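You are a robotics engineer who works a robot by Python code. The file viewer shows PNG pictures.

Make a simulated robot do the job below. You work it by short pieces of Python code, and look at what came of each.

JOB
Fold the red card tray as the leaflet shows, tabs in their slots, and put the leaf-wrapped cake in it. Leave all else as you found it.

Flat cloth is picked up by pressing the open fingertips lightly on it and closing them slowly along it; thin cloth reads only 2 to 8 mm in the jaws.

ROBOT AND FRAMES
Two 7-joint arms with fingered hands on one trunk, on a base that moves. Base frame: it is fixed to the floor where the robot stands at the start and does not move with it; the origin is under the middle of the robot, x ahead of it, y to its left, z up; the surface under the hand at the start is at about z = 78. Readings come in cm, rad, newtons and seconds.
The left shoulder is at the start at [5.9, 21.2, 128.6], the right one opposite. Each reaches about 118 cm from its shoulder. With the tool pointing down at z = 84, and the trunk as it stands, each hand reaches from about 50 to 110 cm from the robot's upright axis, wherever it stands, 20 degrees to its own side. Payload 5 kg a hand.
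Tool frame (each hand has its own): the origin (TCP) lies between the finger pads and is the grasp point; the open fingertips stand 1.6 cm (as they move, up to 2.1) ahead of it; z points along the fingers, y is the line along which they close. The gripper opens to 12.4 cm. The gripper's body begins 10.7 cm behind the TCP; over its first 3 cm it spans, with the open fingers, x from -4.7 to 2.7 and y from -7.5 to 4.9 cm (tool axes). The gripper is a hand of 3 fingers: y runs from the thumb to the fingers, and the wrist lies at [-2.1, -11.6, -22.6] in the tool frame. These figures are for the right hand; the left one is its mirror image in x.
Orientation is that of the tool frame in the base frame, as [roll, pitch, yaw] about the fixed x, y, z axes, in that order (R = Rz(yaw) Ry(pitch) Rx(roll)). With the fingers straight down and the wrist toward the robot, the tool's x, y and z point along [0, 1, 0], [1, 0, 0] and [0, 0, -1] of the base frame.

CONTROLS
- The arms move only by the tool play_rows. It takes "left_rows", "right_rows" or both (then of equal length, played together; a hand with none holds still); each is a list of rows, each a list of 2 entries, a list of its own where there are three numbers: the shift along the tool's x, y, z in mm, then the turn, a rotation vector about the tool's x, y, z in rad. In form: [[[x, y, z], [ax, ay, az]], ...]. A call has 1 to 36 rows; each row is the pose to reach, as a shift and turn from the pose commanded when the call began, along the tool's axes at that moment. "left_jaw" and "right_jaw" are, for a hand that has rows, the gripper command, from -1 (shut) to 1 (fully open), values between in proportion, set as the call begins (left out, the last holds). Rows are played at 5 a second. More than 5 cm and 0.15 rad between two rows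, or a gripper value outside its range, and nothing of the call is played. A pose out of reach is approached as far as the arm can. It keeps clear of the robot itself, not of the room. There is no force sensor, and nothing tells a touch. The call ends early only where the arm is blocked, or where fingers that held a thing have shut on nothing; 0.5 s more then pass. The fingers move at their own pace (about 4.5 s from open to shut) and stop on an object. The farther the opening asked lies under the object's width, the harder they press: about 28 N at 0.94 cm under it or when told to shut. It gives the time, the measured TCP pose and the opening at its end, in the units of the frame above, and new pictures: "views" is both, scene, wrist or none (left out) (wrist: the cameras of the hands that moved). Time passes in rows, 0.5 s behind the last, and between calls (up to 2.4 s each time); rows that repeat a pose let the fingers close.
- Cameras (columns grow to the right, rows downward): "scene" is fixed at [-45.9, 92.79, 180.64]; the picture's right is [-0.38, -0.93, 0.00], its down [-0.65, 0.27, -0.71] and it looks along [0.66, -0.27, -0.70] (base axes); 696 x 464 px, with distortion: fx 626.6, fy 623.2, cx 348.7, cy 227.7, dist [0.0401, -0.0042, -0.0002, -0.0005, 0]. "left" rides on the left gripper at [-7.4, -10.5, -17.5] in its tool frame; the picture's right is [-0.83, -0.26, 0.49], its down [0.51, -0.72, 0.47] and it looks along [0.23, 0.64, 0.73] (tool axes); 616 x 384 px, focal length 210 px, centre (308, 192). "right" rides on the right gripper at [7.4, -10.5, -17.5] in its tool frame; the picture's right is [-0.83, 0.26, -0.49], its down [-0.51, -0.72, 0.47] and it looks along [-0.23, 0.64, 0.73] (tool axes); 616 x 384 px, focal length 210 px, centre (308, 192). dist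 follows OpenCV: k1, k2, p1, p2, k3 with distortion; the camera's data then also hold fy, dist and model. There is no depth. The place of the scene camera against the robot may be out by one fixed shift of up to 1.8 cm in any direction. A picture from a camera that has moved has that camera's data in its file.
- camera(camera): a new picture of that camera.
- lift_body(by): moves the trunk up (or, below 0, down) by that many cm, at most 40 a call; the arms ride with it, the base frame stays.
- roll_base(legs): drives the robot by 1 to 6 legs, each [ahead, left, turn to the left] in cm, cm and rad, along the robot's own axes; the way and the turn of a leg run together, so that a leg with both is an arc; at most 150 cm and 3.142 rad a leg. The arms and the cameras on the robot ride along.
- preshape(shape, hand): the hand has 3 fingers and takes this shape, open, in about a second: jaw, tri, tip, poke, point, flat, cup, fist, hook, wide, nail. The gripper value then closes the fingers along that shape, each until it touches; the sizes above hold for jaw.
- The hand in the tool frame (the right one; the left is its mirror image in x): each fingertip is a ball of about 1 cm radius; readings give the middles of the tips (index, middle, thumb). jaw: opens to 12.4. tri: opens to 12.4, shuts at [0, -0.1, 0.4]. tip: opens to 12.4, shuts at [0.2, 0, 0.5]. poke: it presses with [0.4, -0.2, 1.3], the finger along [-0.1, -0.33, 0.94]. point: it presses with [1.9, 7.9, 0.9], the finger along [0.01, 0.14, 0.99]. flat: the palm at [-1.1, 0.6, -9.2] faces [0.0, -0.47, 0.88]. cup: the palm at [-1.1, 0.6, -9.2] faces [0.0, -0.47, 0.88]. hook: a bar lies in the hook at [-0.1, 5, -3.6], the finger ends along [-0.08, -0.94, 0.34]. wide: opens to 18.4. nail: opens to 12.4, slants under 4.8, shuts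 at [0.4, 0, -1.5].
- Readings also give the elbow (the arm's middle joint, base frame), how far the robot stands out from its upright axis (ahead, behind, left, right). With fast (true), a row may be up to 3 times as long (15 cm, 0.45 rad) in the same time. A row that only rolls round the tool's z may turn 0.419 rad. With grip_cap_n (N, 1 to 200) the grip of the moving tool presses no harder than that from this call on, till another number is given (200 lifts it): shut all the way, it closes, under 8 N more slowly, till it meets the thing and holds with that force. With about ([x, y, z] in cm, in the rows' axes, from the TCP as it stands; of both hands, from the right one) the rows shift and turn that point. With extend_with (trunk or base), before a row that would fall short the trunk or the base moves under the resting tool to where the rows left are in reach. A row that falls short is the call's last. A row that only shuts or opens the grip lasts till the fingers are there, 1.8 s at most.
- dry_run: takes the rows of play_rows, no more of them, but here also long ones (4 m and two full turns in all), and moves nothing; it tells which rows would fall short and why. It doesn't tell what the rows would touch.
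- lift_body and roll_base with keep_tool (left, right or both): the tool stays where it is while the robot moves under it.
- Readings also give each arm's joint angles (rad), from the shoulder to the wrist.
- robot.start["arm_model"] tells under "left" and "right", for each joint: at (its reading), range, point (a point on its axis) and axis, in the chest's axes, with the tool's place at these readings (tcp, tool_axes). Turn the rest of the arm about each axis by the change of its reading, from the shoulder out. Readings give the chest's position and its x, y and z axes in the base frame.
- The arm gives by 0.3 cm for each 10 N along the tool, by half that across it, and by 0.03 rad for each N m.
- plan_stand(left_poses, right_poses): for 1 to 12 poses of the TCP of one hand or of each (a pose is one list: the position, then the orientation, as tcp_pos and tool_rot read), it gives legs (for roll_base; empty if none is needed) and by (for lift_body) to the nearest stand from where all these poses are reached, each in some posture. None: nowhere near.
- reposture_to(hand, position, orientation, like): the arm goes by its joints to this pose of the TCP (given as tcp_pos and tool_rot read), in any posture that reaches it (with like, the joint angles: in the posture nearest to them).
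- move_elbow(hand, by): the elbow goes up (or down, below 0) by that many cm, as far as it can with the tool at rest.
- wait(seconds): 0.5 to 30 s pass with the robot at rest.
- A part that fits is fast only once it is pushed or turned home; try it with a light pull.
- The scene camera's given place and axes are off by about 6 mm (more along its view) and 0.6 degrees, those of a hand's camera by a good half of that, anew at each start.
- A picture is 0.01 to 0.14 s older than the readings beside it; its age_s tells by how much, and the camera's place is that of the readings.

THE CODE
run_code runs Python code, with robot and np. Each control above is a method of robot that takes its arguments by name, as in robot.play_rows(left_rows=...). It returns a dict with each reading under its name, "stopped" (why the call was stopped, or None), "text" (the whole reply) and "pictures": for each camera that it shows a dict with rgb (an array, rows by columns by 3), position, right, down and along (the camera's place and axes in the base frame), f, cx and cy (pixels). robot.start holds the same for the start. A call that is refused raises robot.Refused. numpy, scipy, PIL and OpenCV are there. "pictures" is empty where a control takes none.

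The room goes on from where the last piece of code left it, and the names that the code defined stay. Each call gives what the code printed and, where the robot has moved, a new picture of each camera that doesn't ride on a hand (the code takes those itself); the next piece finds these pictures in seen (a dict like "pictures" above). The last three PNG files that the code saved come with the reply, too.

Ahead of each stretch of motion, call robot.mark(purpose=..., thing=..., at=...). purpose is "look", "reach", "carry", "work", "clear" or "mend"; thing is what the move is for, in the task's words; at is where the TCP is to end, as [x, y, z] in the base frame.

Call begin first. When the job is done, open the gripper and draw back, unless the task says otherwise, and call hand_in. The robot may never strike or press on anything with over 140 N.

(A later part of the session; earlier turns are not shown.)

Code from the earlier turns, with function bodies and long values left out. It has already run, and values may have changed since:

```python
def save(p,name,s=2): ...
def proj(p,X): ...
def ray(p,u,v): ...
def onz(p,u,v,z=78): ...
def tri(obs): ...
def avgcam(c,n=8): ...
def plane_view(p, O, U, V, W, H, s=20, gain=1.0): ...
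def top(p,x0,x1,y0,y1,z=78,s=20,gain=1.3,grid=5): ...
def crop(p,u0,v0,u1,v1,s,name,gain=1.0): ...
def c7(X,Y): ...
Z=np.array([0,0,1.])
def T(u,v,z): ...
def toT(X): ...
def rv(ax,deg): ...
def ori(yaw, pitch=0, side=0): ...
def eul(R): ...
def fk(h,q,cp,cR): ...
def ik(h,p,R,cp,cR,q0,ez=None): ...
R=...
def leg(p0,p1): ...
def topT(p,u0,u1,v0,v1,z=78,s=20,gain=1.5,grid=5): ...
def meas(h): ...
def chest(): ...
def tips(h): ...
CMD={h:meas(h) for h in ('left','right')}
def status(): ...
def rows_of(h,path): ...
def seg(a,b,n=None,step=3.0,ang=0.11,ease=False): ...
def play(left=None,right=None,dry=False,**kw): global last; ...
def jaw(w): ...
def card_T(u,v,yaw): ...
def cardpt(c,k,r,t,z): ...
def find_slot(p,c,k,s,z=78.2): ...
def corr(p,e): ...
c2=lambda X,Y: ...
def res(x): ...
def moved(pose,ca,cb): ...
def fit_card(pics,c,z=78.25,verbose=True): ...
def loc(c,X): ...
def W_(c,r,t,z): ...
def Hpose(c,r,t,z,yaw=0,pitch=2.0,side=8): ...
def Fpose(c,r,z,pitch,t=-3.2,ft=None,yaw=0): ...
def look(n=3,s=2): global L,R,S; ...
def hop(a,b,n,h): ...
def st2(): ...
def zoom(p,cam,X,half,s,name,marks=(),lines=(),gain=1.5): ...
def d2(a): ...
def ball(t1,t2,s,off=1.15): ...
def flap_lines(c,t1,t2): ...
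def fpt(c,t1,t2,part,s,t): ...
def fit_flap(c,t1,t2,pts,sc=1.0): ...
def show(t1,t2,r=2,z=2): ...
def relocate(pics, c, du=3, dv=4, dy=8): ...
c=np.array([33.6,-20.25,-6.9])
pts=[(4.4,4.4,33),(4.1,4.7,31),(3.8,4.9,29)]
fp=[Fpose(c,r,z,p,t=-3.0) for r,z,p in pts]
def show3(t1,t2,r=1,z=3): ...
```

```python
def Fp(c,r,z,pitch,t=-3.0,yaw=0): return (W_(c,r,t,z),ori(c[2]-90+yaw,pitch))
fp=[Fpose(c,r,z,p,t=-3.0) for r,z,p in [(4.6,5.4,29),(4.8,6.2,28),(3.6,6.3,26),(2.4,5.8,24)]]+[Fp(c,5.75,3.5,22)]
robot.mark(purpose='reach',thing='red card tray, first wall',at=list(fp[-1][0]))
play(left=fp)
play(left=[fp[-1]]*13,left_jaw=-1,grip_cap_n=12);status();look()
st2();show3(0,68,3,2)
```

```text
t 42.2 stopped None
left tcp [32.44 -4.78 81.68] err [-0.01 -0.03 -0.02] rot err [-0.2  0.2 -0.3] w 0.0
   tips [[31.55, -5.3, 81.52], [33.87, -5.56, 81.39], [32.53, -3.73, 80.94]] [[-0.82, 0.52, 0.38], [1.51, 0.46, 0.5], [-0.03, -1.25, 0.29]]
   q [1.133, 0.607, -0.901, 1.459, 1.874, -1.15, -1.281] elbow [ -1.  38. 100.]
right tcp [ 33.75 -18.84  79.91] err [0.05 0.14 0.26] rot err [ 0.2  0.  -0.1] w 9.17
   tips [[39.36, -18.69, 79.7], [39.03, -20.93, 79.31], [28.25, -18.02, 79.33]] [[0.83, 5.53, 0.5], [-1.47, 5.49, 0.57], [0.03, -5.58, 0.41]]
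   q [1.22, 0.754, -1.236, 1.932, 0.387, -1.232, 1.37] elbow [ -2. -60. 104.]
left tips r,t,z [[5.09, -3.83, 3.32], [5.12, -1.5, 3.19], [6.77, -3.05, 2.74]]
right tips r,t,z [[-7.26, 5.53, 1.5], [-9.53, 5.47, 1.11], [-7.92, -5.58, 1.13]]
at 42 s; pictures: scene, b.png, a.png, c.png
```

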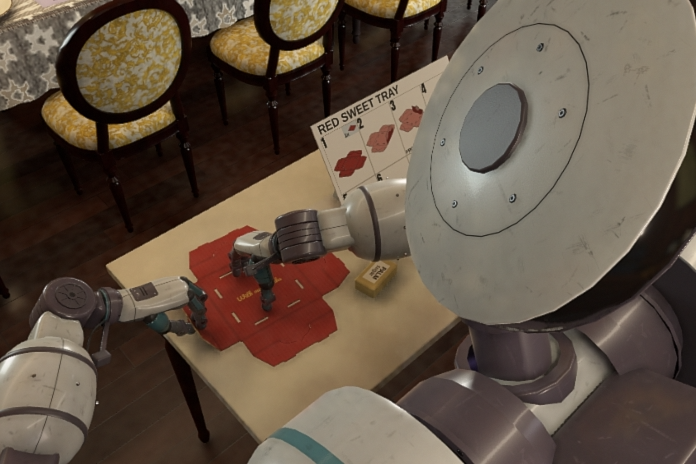

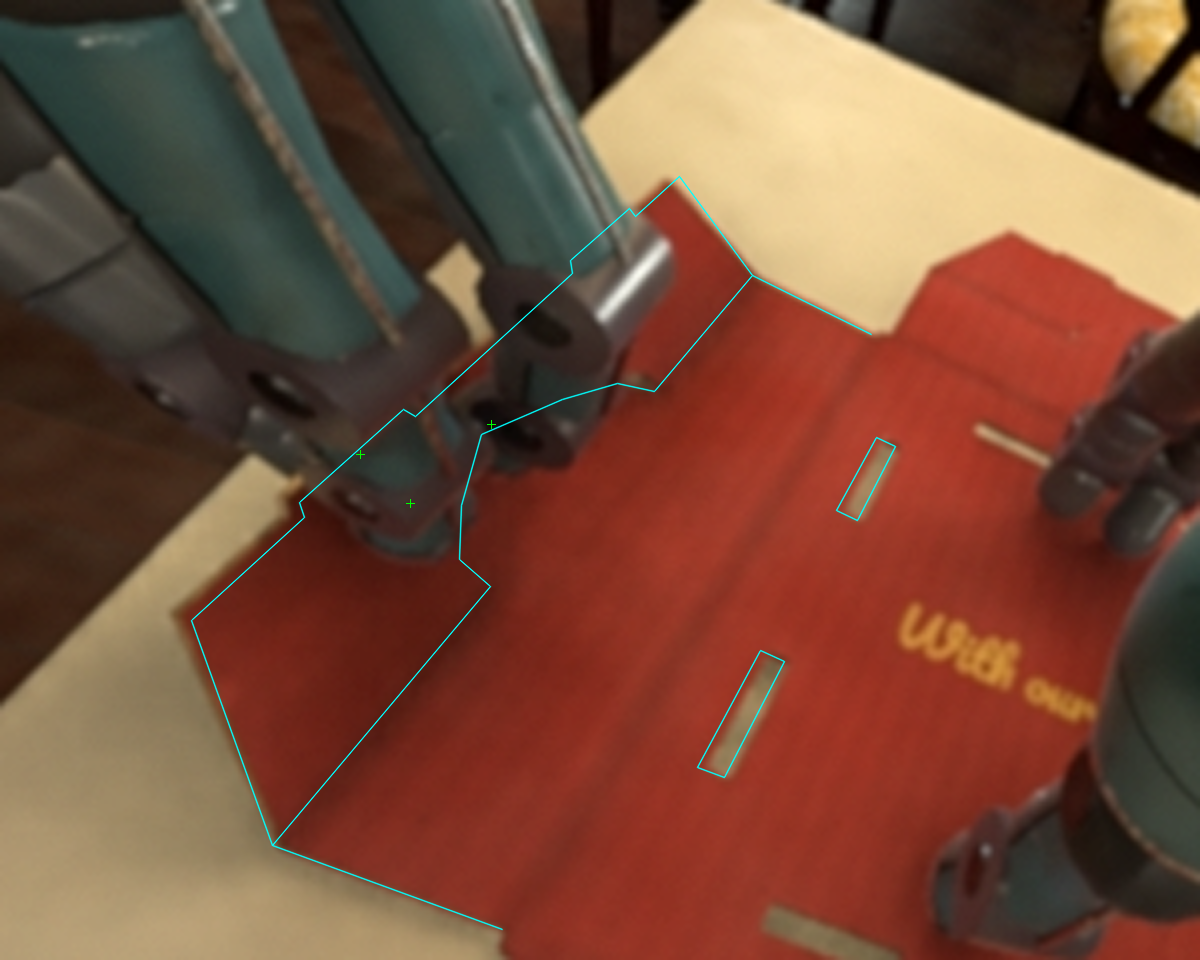

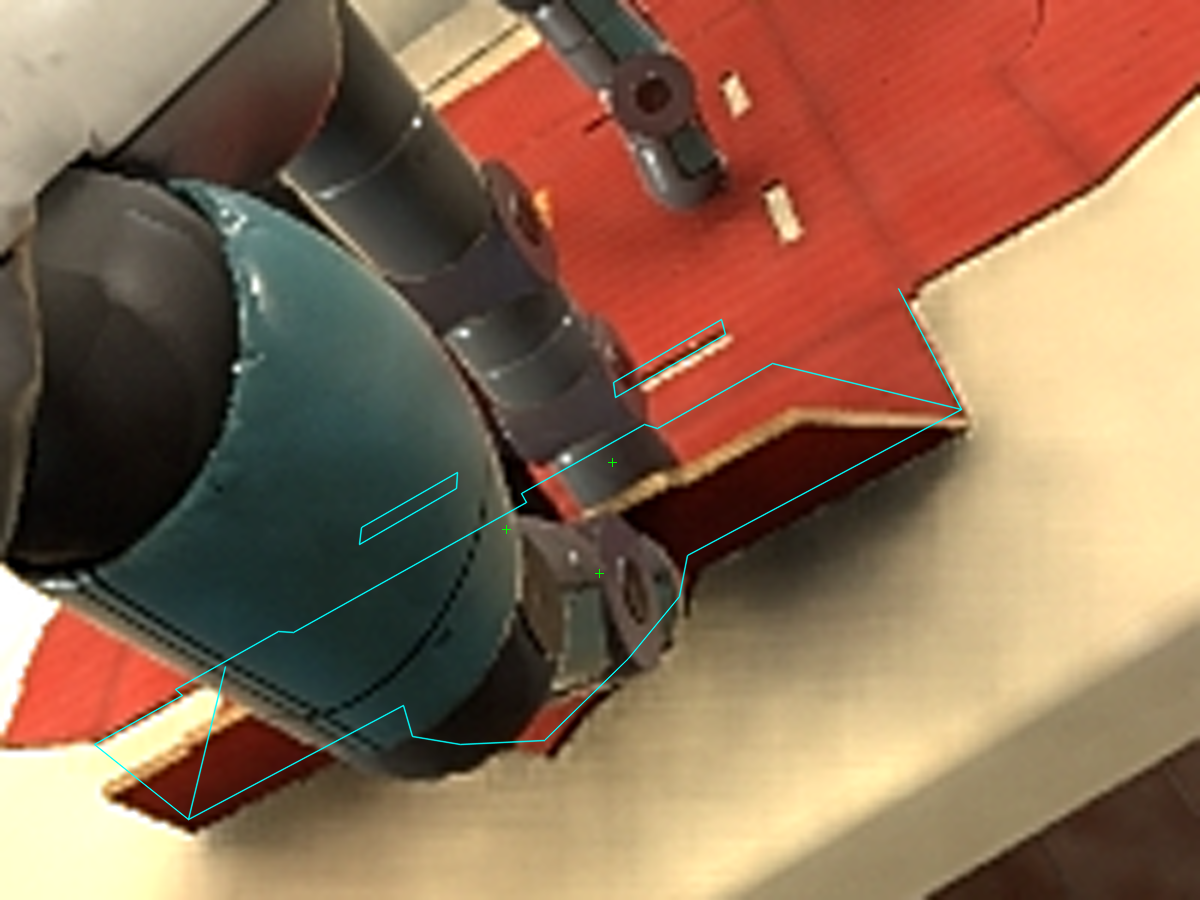

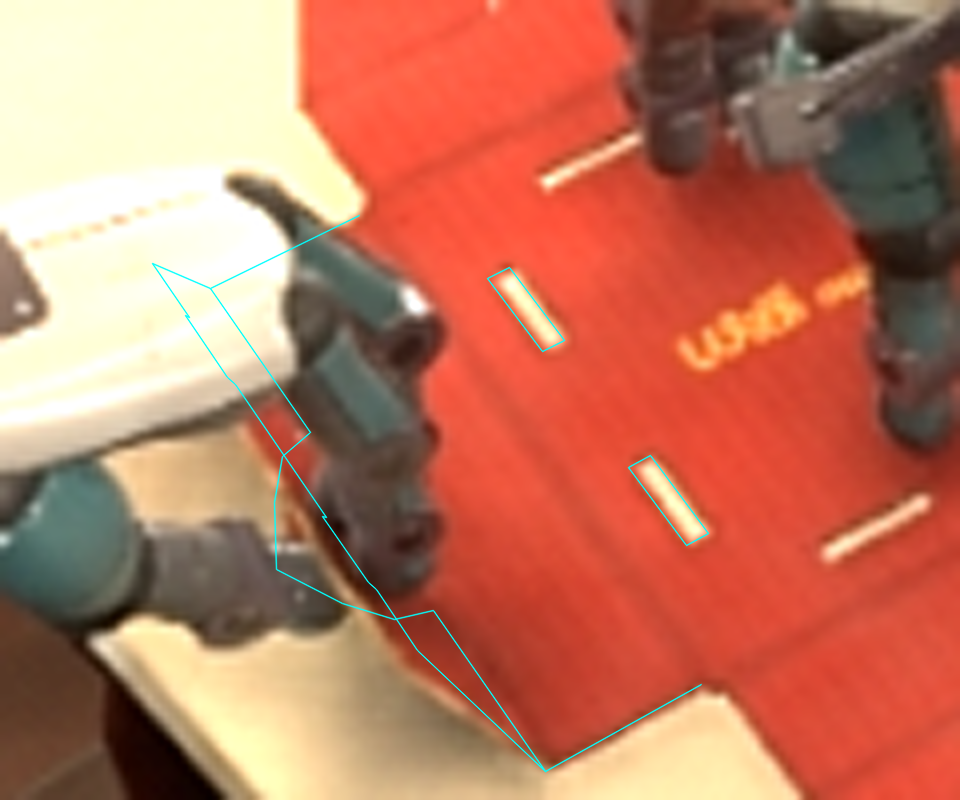

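```python
cg=np.array([30,-11.2,0.])
n=8; ss=np.arange(1,n+1)/n; ss=.4*ss+.6*(3*ss**2-2*ss**3)
F0=CMD['left'];H0=CMD['right'];H1=Hpose(cg,-11.3,0,1.42,0)
fp=[F0]*2+[moved(F0,c,c+(cg-c)*s) for s in ss]
up=lambda P,h:(P[0]+Z*h,P[1])
hp=[up(H0,.9),up(H0,1.6)]+seg(up(H0,1.8),up(H1,1.6),n,ease=True)+[up(H1,.8),up(H1,.3),H1]
print(play(left=fp,right=hp,dry=True)['text'])
robot.mark(purpose='carry',thing='red card tray',at=list(fp[-1][0]))
play(left=fp,right=hp);status();look()
c=relocate([('right',R)],cg,2,2,6);fit_card([('scene',S)],c,78.15);st2();show3(0,62,3,2)
```

```text
every row is in reach
left fingertips at the last pose, as now bent (base frame): [[24.8, 96.9, 81.5], [26.9, 97.7, 81.4], [24.9, 98.8, 80.9]]
right fingertips at the last pose, as now bent (base frame): [[39.0, 85.7, 79.4], [39.8, 83.6, 79.1], [28.9, 81.0, 79.0]]
t 45.2 stopped None
left tcp [27.1   4.07 81.84] err [0.1  0.02 0.14] rot err [0.  0.2 0.2] w 0.0
   tips [[26.28, 3.45, 81.68], [28.75, 3.53, 81.62], [27.13, 5.29, 81.05]] [[-0.82, 0.52, 0.38], [1.65, 0.41, 0.41], [0.02, -1.43, 0.27]]
   q [0.983, 0.826, -0.826, 1.663, 1.911, -1.047, -1.25] elbow [ -9.  46. 101.]
right tcp [ 29.91 -13.05  79.86] err [-0.09 -0.05  0.24] rot err [ 0.4  0.2 -0. ] w 9.18
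   tips [[35.45, -12.15, 79.64], [35.31, -14.38, 79.31], [24.21, -12.96, 79.22]] [[0.83, 5.53, 0.5], [-1.42, 5.38, 0.51], [0.03, -5.72, 0.49]]
   q [1.208, 0.702, -1.269, 1.984, 0.368, -1.236, 1.323] elbow [ -2. -58. 103.]
card [ 30.81 -10.96   2.47] [('r', 0, 1), ('r', 1, 1), ('r', 1, -1), ('r', 2, 1), ('r', 2, -1)] res 0.14
card [ 30.55 -10.95   2.14] [('s', 0, 1), ('s', 1, 1), ('s', 1, -1), ('s', 2, 1), ('s', 2, -1), ('s', 3, -1)] res 0.07
left tips r,t,z [[5.09, -3.9, 3.48], [5.07, -1.43, 3.42], [6.9, -2.98, 2.85]]
right tips r,t,z [[-10.88, 4.58, 1.44], [-13.1, 4.35, 1.11], [-11.21, -6.68, 1.02]]
at 45 s; pictures: scene, b.png, a.png, c.png
```

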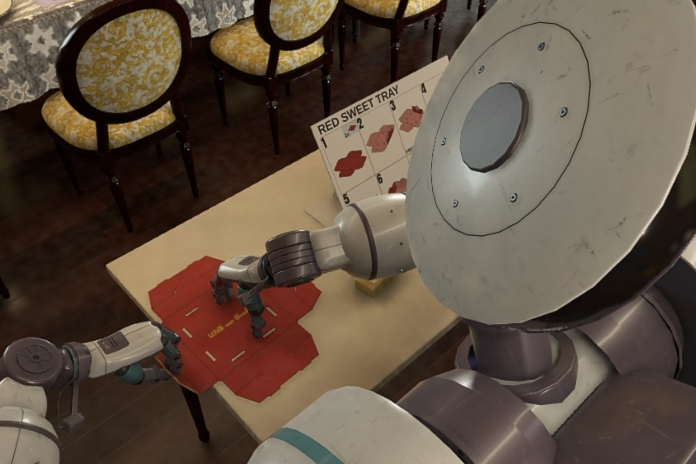

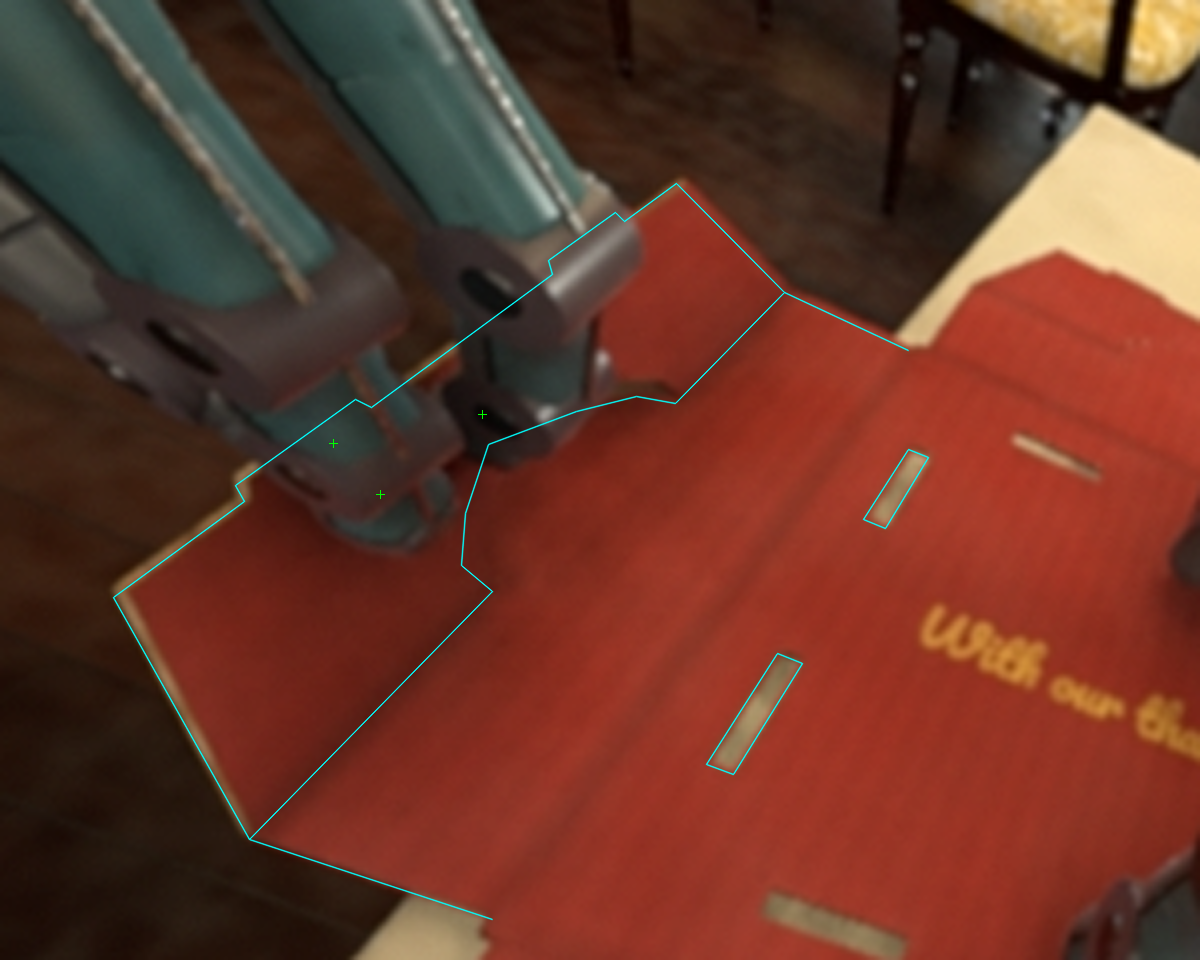

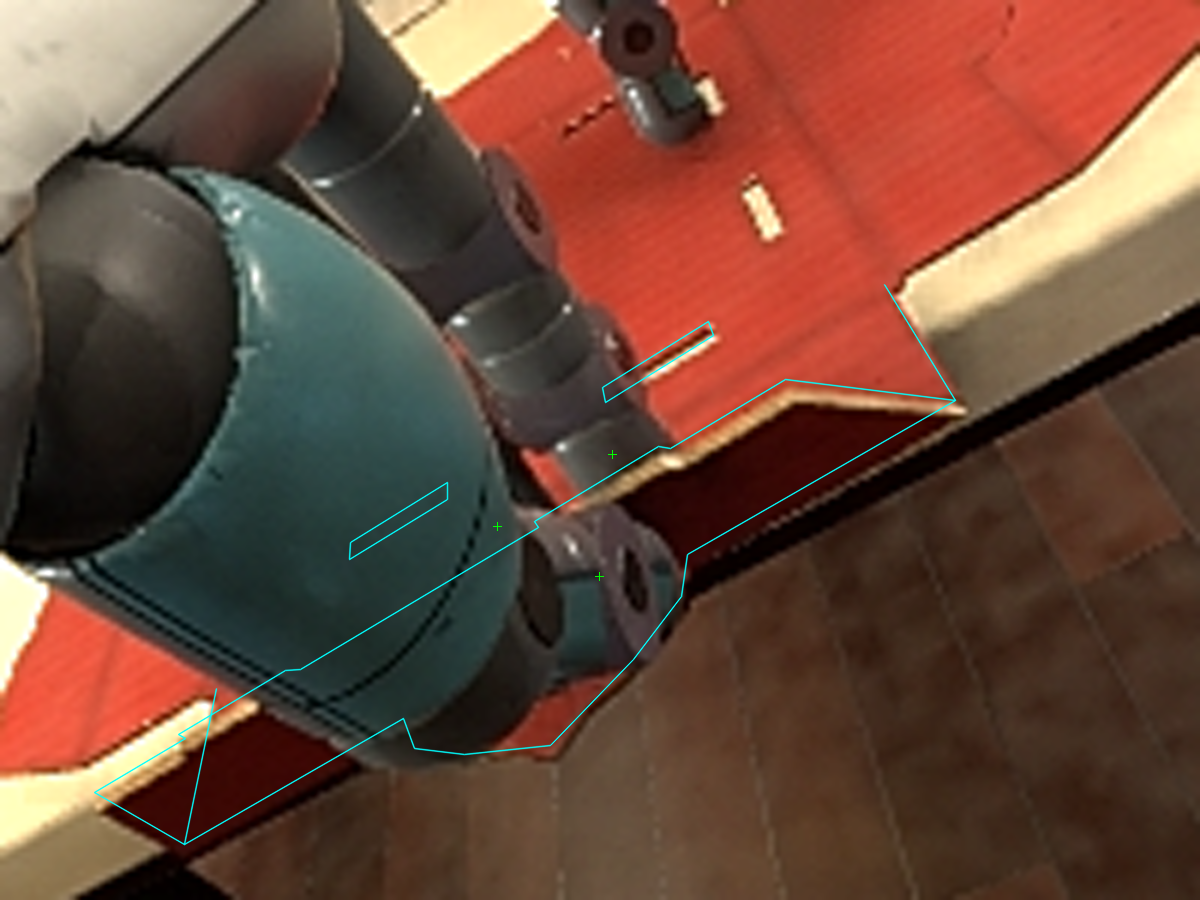

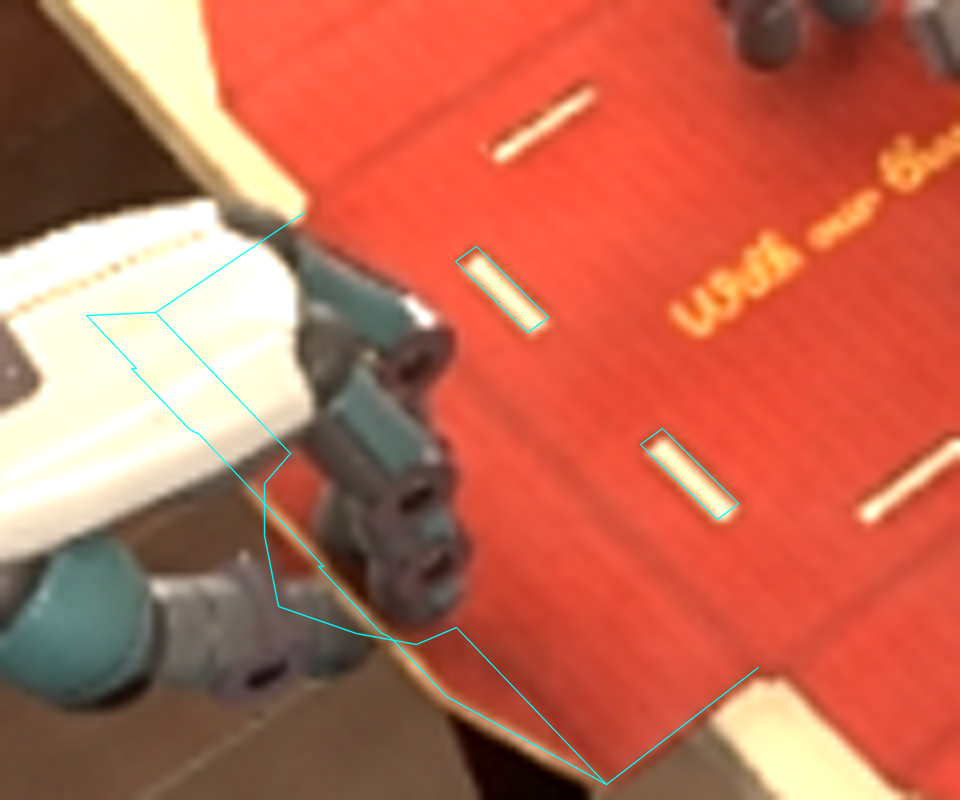

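```python
c=np.array([30.7,-10.95,2.35]); ZB=78.15
WD=4.6
def byball(c,r,z,p,t=-2.9,wd=WD): return Fpose(c,r,z,p,t=t,ft=[0,wd/2-.1,.5])
def bythumb(c,r,z,p,t=-2.9,wd=WD): return Fpose(c,r,z,p,t=t,ft=[0,-wd/2-.1,.35])
def thumb(t1,at,off=1.1): return at*d2(t1)+off*d2(t1-90)
fp=[CMD['left']]*2+[Fp(c,6.2,4.5,23),Fp(c,7.2,5.6,27)]+[byball(c,*a) for a in [(7,6.3,33),(8.8,5.5,40),(9.8,4.1,47),(9.7,2.7,54),(8.9,1.8,61),(7.9,1.7,67),(6.8,2.1,72),(5.6,2.6,76),(4.4,3.0,78),(3.3,3.2,78)]]
fp+=[bythumb(c,*thumb(t1,at),p) for t1,at,p in [(5,4,76),(13,4,72),(22,4,67),(32,4,61),(42,3.9,54)]]
hp=[up(CMD['right'],-.2)]
print(play(left=fp,right=hp,dry=True)['text'])
robot.mark(purpose='work',thing='red card tray, first wall',at=list(fp[-1][0]))
play(left=fp,right=hp,left_jaw=jaw(2.6),grip_cap_n=200);status();look()
c=fit_card([('right',R)],c,78.15);st2();show3(42,152)
```

```text
every row is in reach
left fingertips at the last pose, as now bent (base frame): [[26.2, 94.1, 82.3], [28.4, 95.1, 82.2], [26.5, 95.5, 80.8]]
right fingertips at the last pose, as now bent (base frame): [[39.0, 85.7, 79.2], [39.7, 83.6, 78.9], [28.8, 81.0, 78.8]]
t 49.4 stopped None
left tcp [27.22  0.98 82.17] err [-0.09  0.06  0.08] rot err [ 0.2 -0.1  0.2] w 2.45
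   tips [[26.5, -0.81, 83.72], [28.77, -0.79, 83.68], [27.17, 2.2, 79.73]] [[-0.79, 2.29, 0.51], [1.48, 2.3, 0.59], [-0.01, -2.69, 0.46]]
   q [0.702, 0.559, -0.417, 1.454, 2.22, -1.241, -1.606] elbow [-14.  37.  90.]
right tcp [ 29.93 -13.03  80.  ] err [-0.07 -0.03  0.58] rot err [ 0.1 -0.1 -0. ] w 9.05
   tips [[35.47, -12.14, 79.8], [35.47, -14.49, 79.48], [24.35, -13.02, 79.42]] [[0.83, 5.53, 0.5], [-1.54, 5.52, 0.5], [-0.04, -5.6, 0.39]]
   q [1.22, 0.702, -1.283, 1.986, 0.367, -1.239, 1.332] elbow [ -2. -58. 103.]
card [ 30.68 -10.97   2.34] [('r', 0, 1), ('r', 1, 1), ('r', 1, -1), ('r', 2, 1), ('r', 2, -1)] res 0.08
left tips r,t,z [[0.82, -3.76, 5.57], [0.74, -1.49, 5.53], [3.8, -2.97, 1.58]]
right tips r,t,z [[-10.87, 4.74, 1.65], [-13.21, 4.64, 1.33], [-11.3, -6.41, 1.27]]
at 50 s; pictures: scene, b.png, a.png, c.png
```

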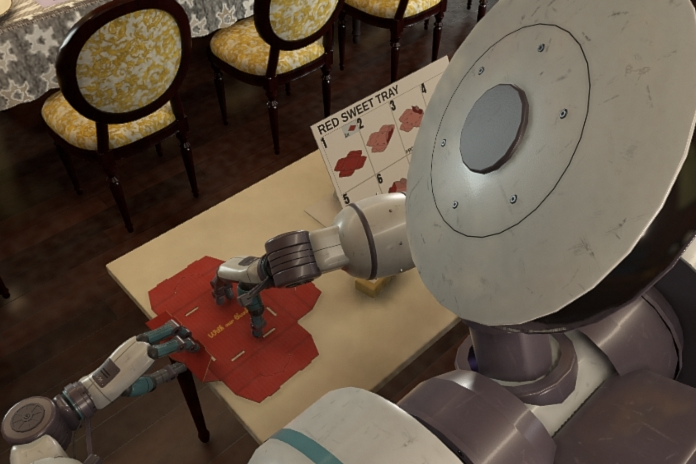

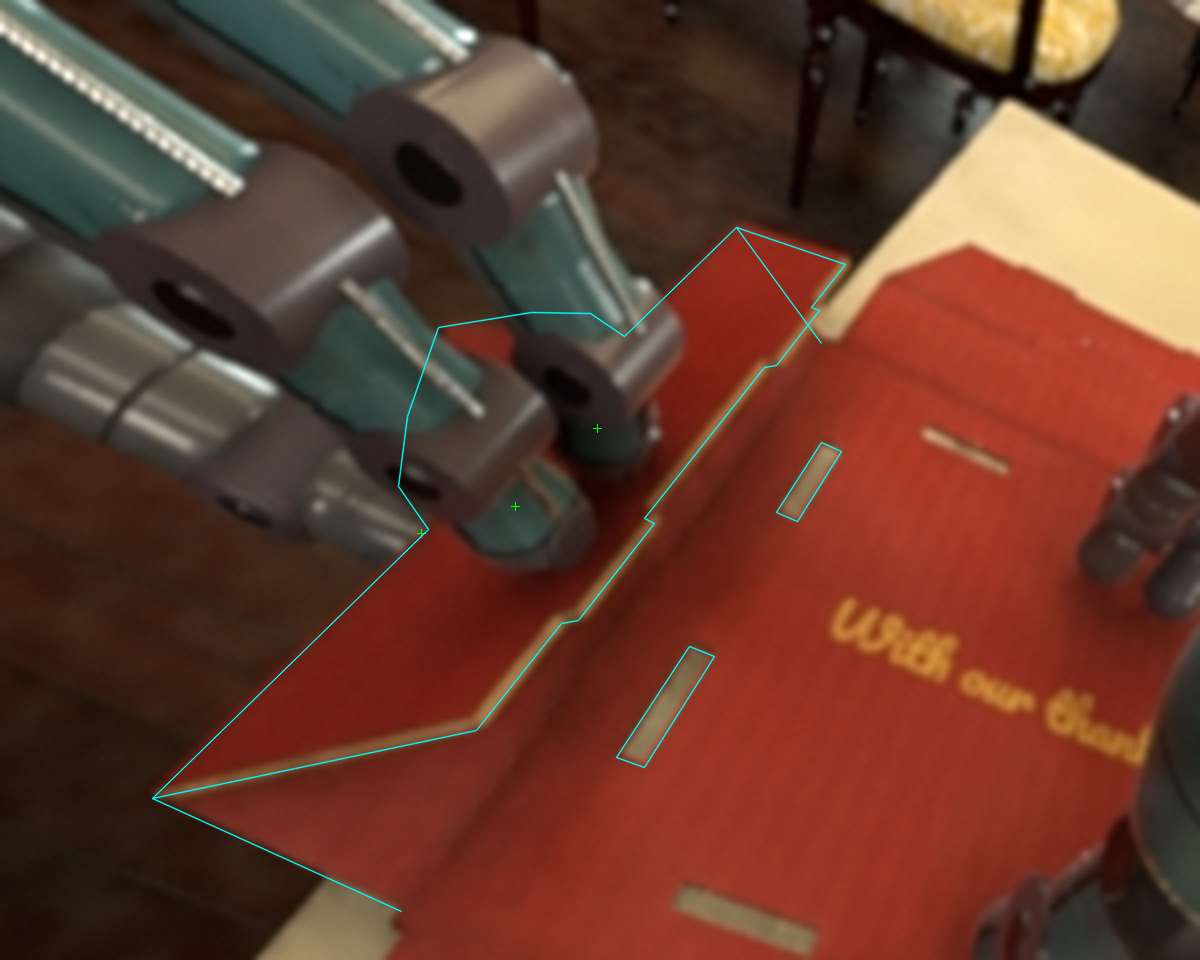

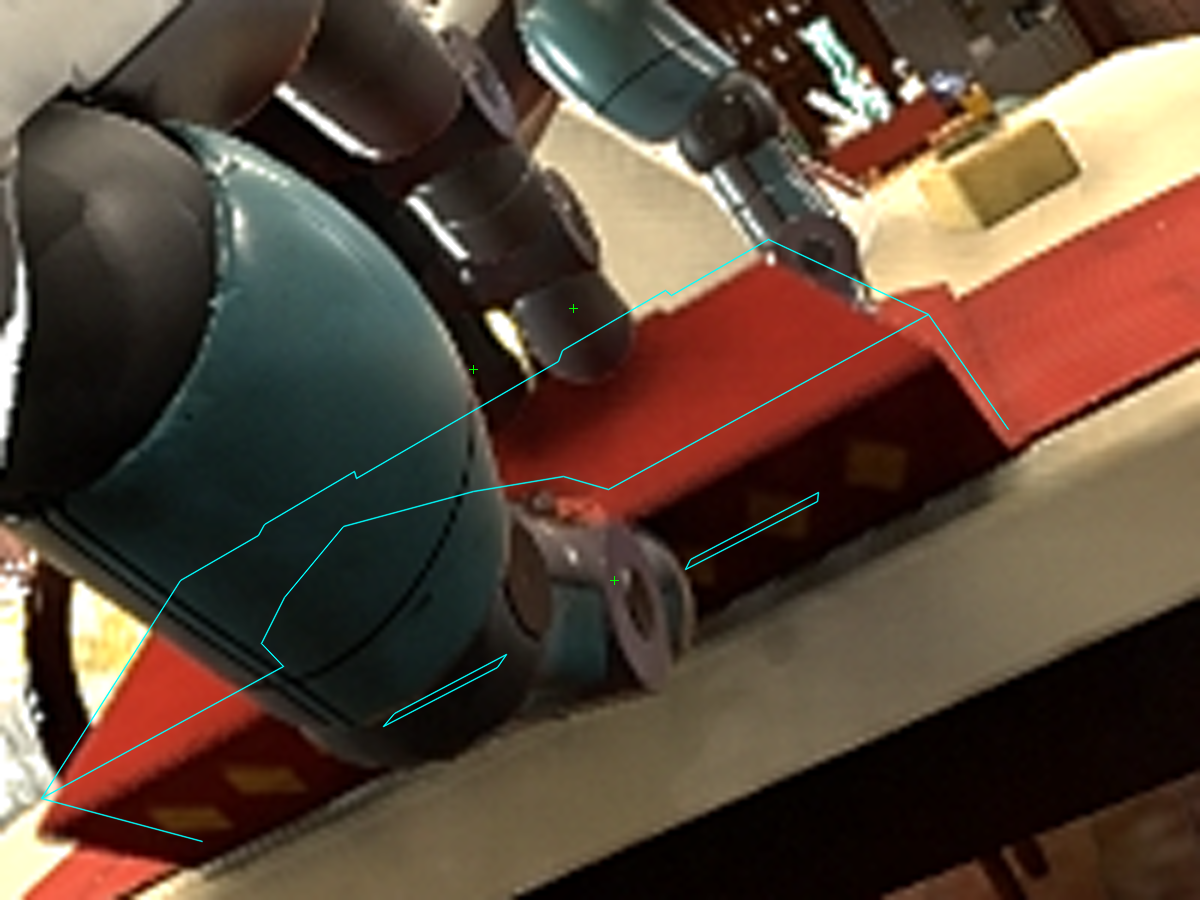

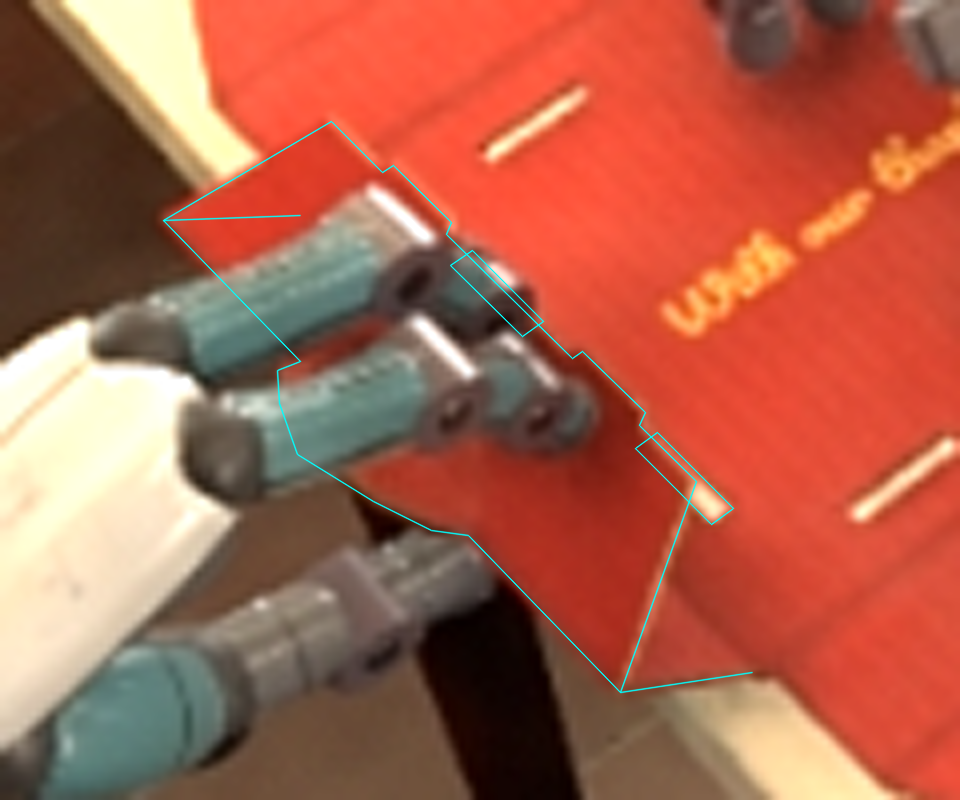

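```python
fp=[bythumb(c,*thumb(t1,at),p,wd=wd) for t1,at,p,wd in [(50,3.8,48,4.6),(59,3.6,41,4.2),(68,3.45,34,4.0),(76,3.3,27,4.0),(82,3.15,19.5,4.0),(86,3.0,12,4.0),(88,2.85,6,4.0),(89,2.6,1,4.0)]]
print(play(left=fp,dry=True)['text'])
robot.mark(purpose='work',thing='red card tray, first wall',at=list(fp[-1][0]))
play(left=fp,left_jaw=jaw(1.6));status();look()
c=fit_card([('right',R)],c,78.15);st2();show3(89,230,-1,2)
```

```text
every row is in reach
left fingertips at the last pose, as now bent (base frame): [[28.2, 89.4, 80.7], [30.4, 90.3, 80.8], [27.1, 94.0, 80.8]]
t 52.0 stopped None
left tcp [27.35 -2.41 81.29] err [-0.08  0.13  0.17] rot err [ 0.2  0.1 -0.3] w 1.69
   tips [[26.61, -3.75, 80.89], [28.89, -4.09, 81.02], [27.34, -0.54, 80.99]] [[-0.8, 1.29, 0.42], [1.46, 1.74, 0.3], [0.08, -1.88, 0.27]]
   q [1.087, 0.665, -0.897, 1.759, 1.37, -1.208, -0.757] elbow [ -3.  40. 100.]
right tcp [ 29.97 -13.04  80.  ] err [-0.03 -0.04  0.58] rot err [ 0.3 -0.1 -0. ] w 9.15
   tips [[35.51, -12.14, 79.79], [35.51, -14.49, 79.46], [24.38, -13.03, 79.44]] [[0.83, 5.53, 0.5], [-1.54, 5.52, 0.5], [-0.04, -5.6, 0.39]]
   q [1.22, 0.702, -1.283, 1.984, 0.368, -1.241, 1.332] elbow [ -1. -58. 103.]
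card [ 30.46 -10.93   2.1 ] [('r', 2, 1), ('r', 2, -1)] res 0.04
left tips r,t,z [[-2.18, -3.58, 2.74], [-2.6, -1.32, 2.87], [1.0, -2.73, 2.84]]
right tips r,t,z [[-10.89, 5.0, 1.64], [-13.24, 4.92, 1.31], [-11.38, -6.14, 1.29]]
at 52 s; pictures: scene, b.png, a.png, c.png
```

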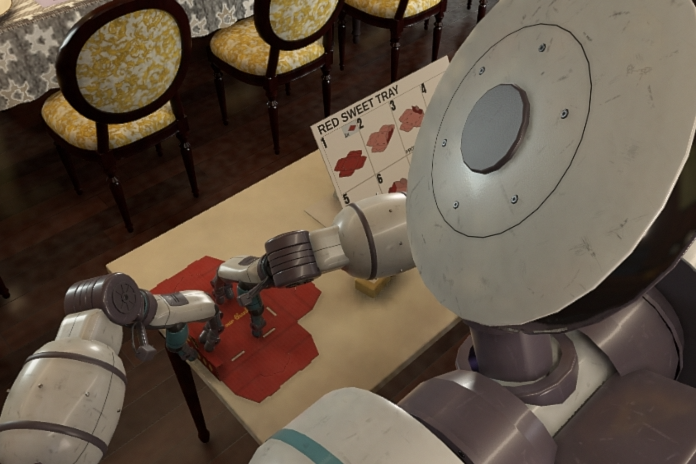

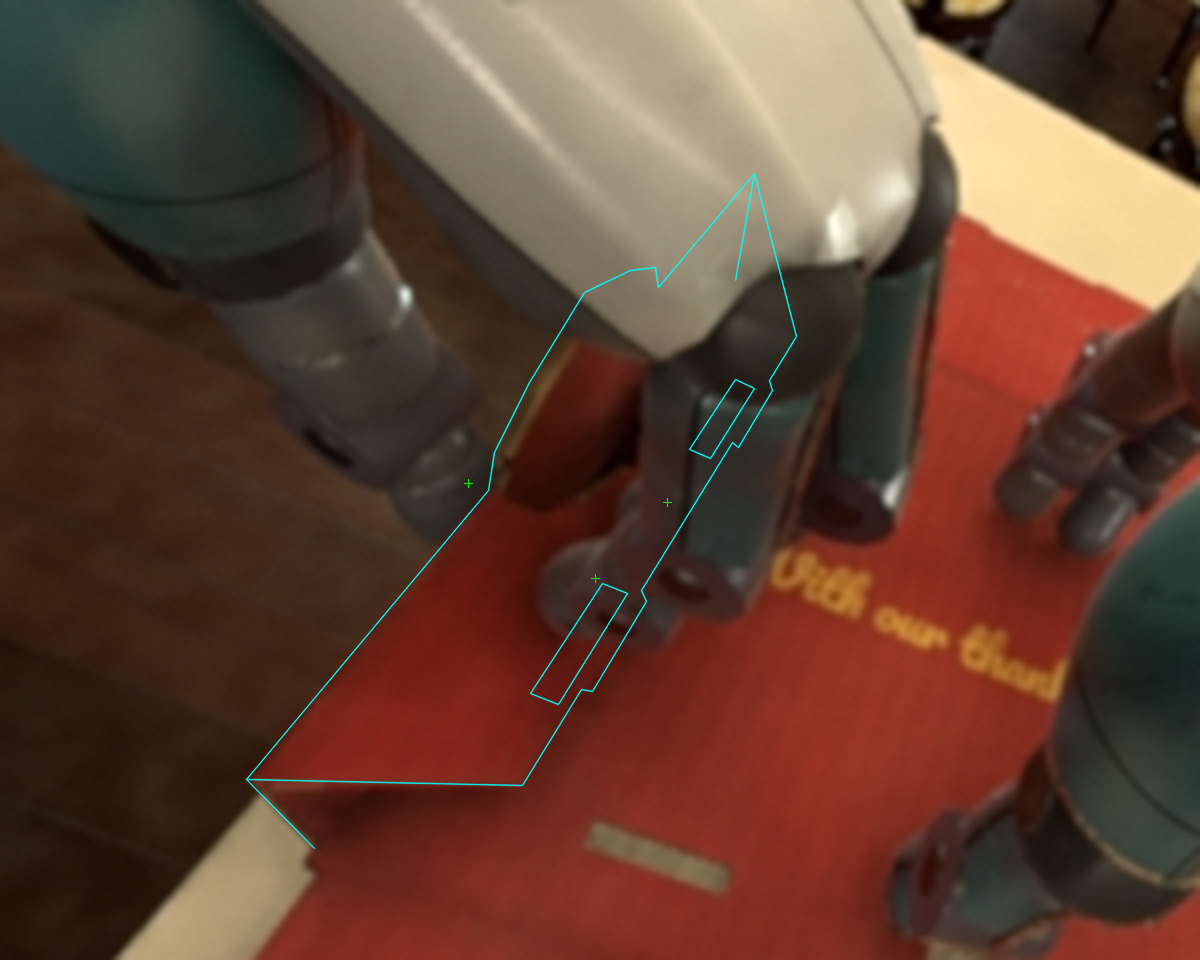

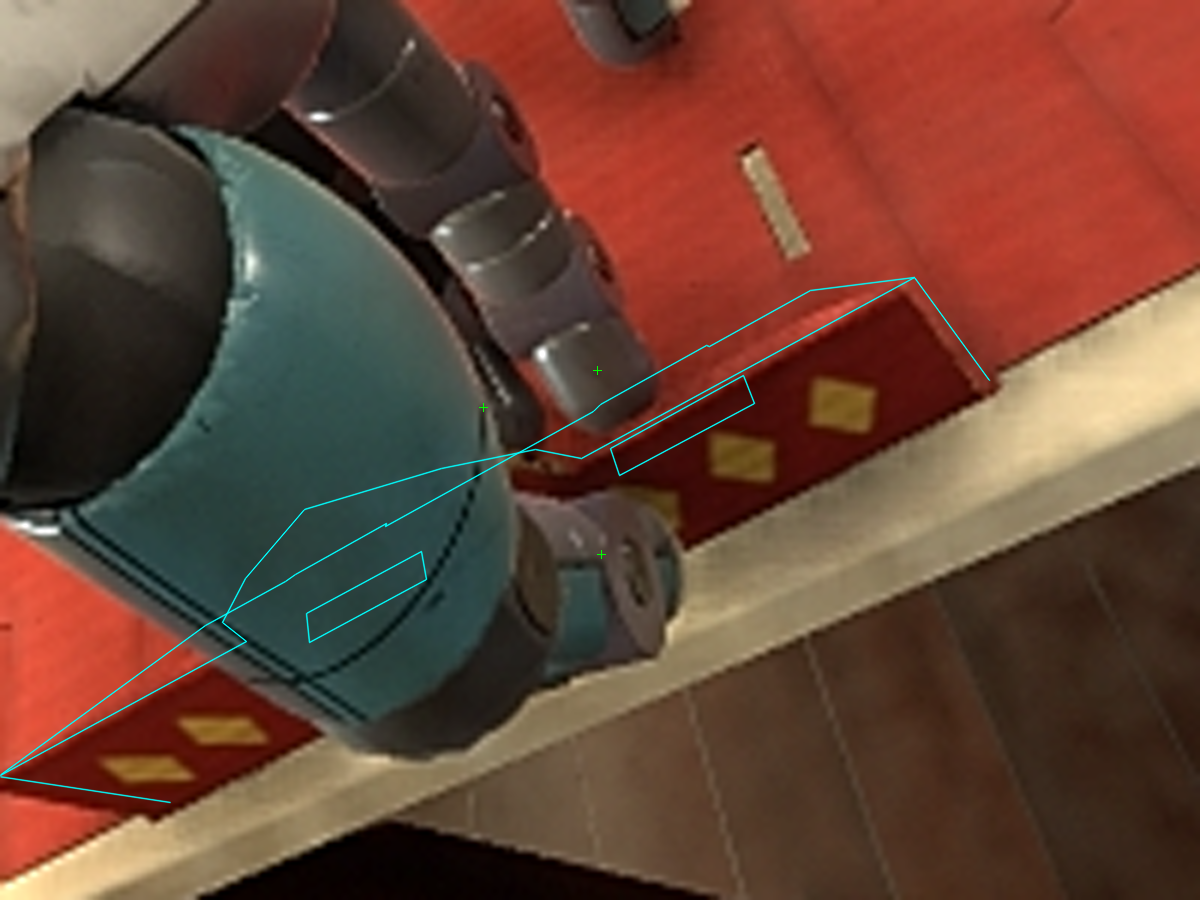

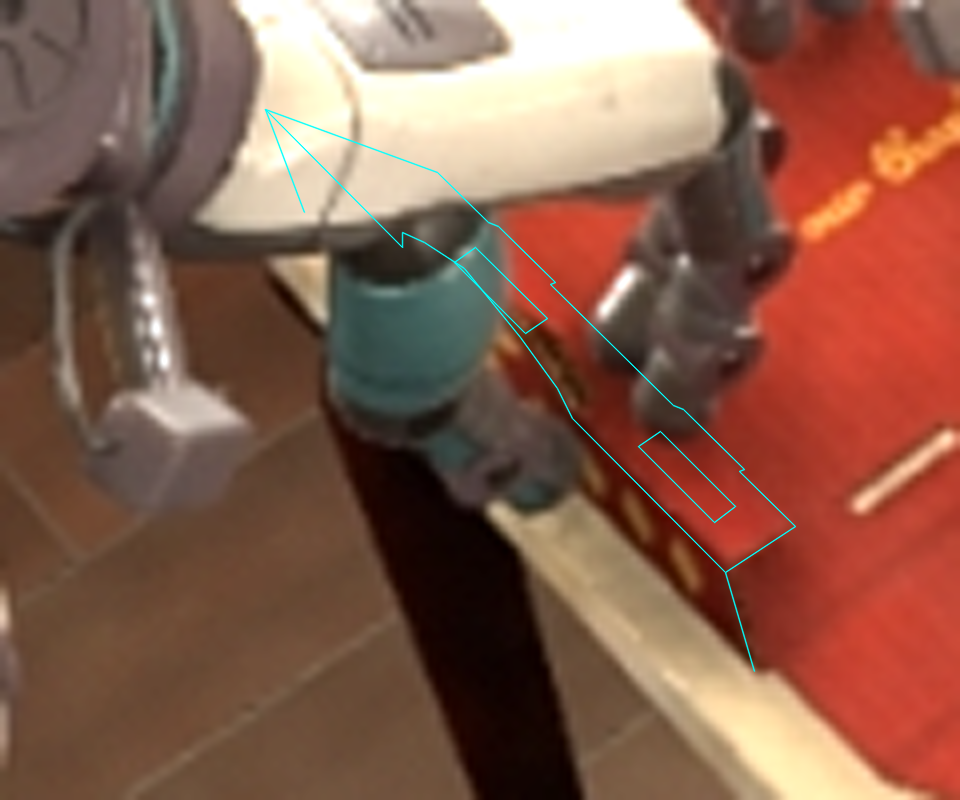

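```python
def avgf(cn,n=16):
    ps=[robot.camera(camera=cn)['pictures'][cn] for i in range(n)]
    p=dict(ps[0]); p['rgb']=np.mean([q['rgb'].astype(np.float32) for q in ps],0); return p
def enh(p,lo=55,hi=135):
    q=dict(p); a=p['rgb'].astype(np.float32); q['rgb']=np.clip(np.stack([(a[...,0]-lo)/(hi-lo),(a[...,1]-5)/60,(a[...,2]-3)/55],-1)*255,0,255).astype(np.uint8); return q
Rf=avgf('right');Sf=avgf('scene')
zoom(enh(Rf),'right',W_(c,-1.5,-5,1.5),(75,55),8,'b.png',gain=1)
zoom(enh(Rf),'right',W_(c,-1.5,-5,1.5),(75,55),8,'a.png',lines=flap_lines(c,91,243),gain=1)
zoom(enh(Sf),'scene',W_(c,-1.5,-5,1.5),(30,25),14,'c.png',gain=1);
```

```text
at 52 s; pictures: b.png, a.png, c.png
```

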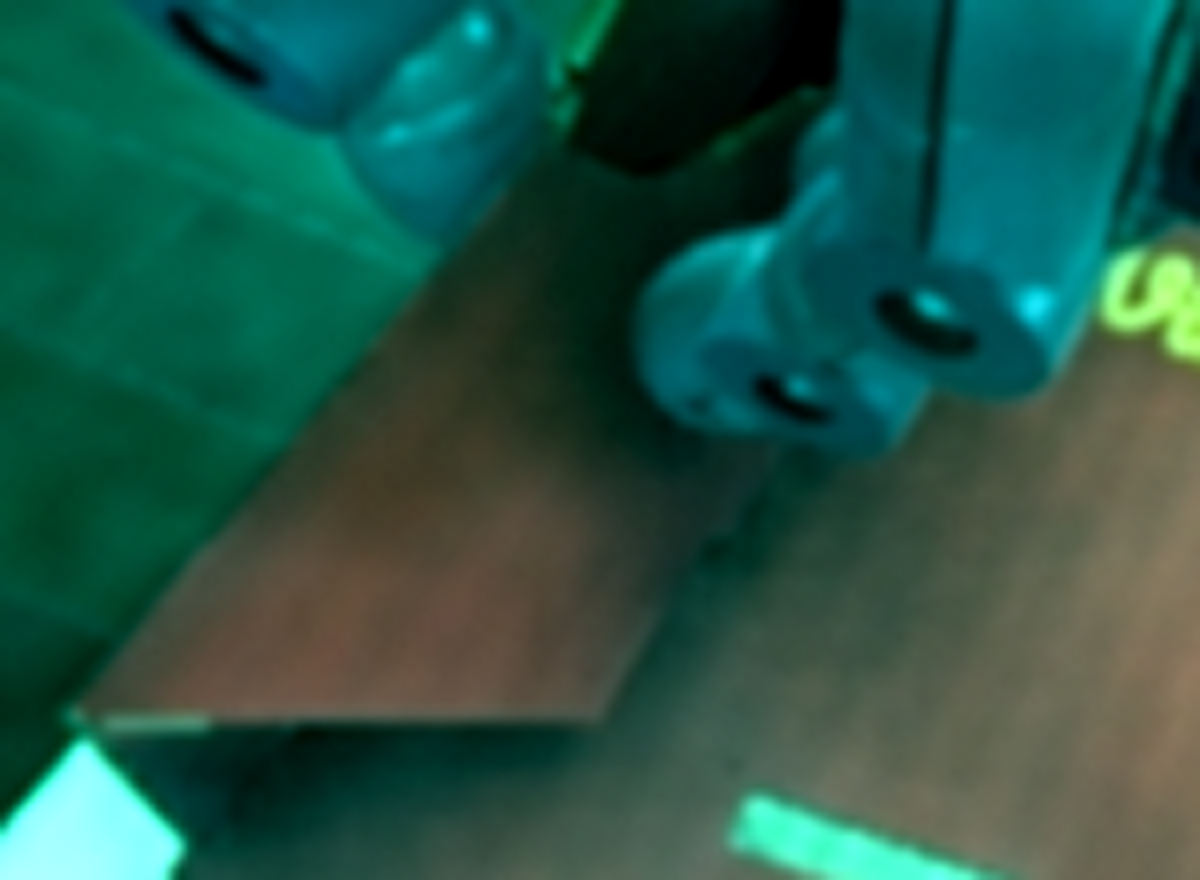

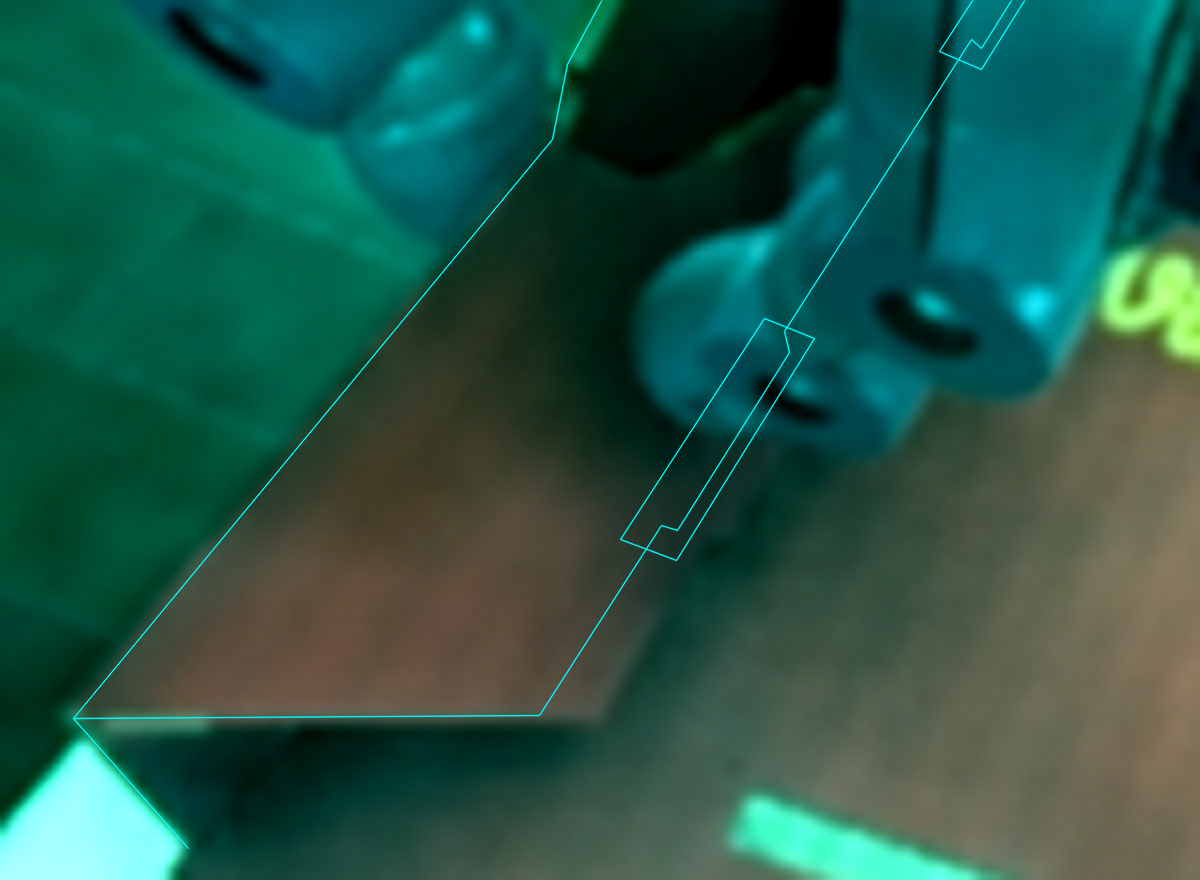

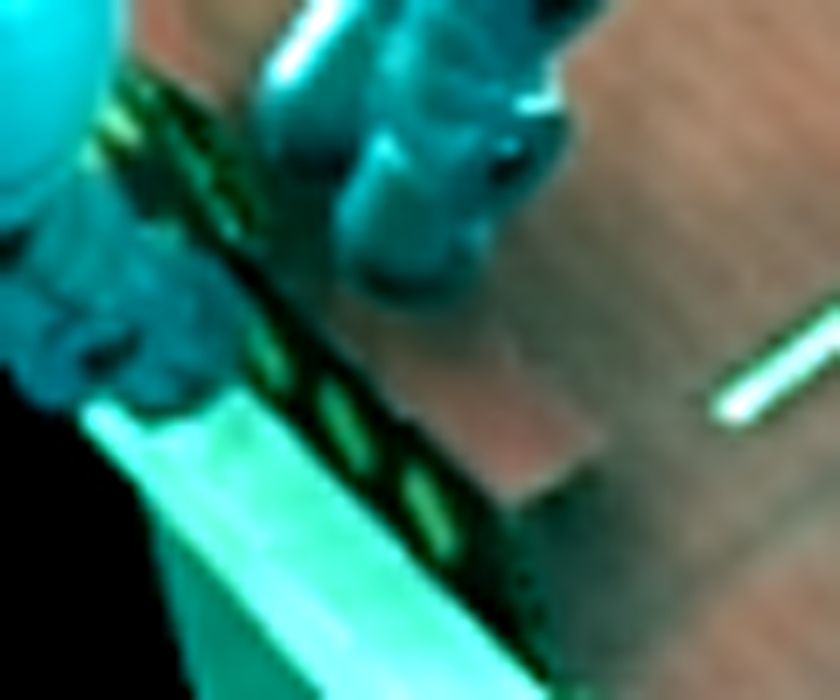

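```python
Cc,n_,t_=card_T(*c)
tg=(CMD['left'][0]+n_*.22-Z*.35,CMD['left'][1])
robot.mark(purpose='work',thing='first wall tabs into their slots',at=list(tg[0]))
play(left=seg(CMD['left'],tg,3),left_jaw=jaw(1.1));status();st2()
def enh(p):
    q=dict(p); a=p['rgb'].astype(np.float32); r=np.clip((a[...,0]-25)/100,0,1); q['rgb']=np.clip(np.stack([r,a[...,1]/90,a[...,2]/90],-1)*255,0,255).astype(np.uint8); return q
def close_look(t=-5):
    global Rf,Sf,Lf
    Rf=avgf('right',10);Sf=avgf('scene',10);Lf=avgf('left',4)
    zoom(enh(Rf),'right',W_(c,-1.5,t,1.5),(75,55),7,'b.png',gain=1)
    zoom(enh(Rf),'right',W_(c,-1.5,t,1.5),(75,55),7,'a.png',lines=flap_lines(c,90,244),gain=1)
close_look()
```

```text
t 53.2 stopped None
left tcp [27.51 -2.2  81.14] err [0.08 0.12 0.37] rot err [ 0.   0.2 -0.3] w 1.33
   tips [[26.62, -3.34, 80.76], [29.05, -3.47, 80.88], [27.56, -0.56, 80.81]] [[-0.94, 1.09, 0.4], [1.48, 1.34, 0.29], [0.13, -1.64, 0.3]]
   q [1.082, 0.668, -0.895, 1.758, 1.37, -1.204, -0.763] elbow [-3. 40. 99.]
right tcp [ 29.95 -13.03  80.  ] err [-0.05 -0.03  0.58] rot err [ 0.2 -0.1 -0.1] w 9.03
   tips [[35.49, -12.13, 79.8], [35.49, -14.48, 79.47], [24.37, -13.03, 79.43]] [[0.83, 5.53, 0.5], [-1.54, 5.52, 0.5], [-0.04, -5.6, 0.39]]
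   q [1.22, 0.702, -1.283, 1.984, 0.367, -1.237, 1.332] elbow [ -2. -58. 103.]
left tips r,t,z [[-1.77, -3.56, 2.61], [-1.99, -1.13, 2.73], [0.97, -2.51, 2.66]]
right tips r,t,z [[-10.88, 4.99, 1.65], [-13.23, 4.91, 1.32], [-11.37, -6.16, 1.28]]
at 53 s; pictures: scene, b.png, a.png
```

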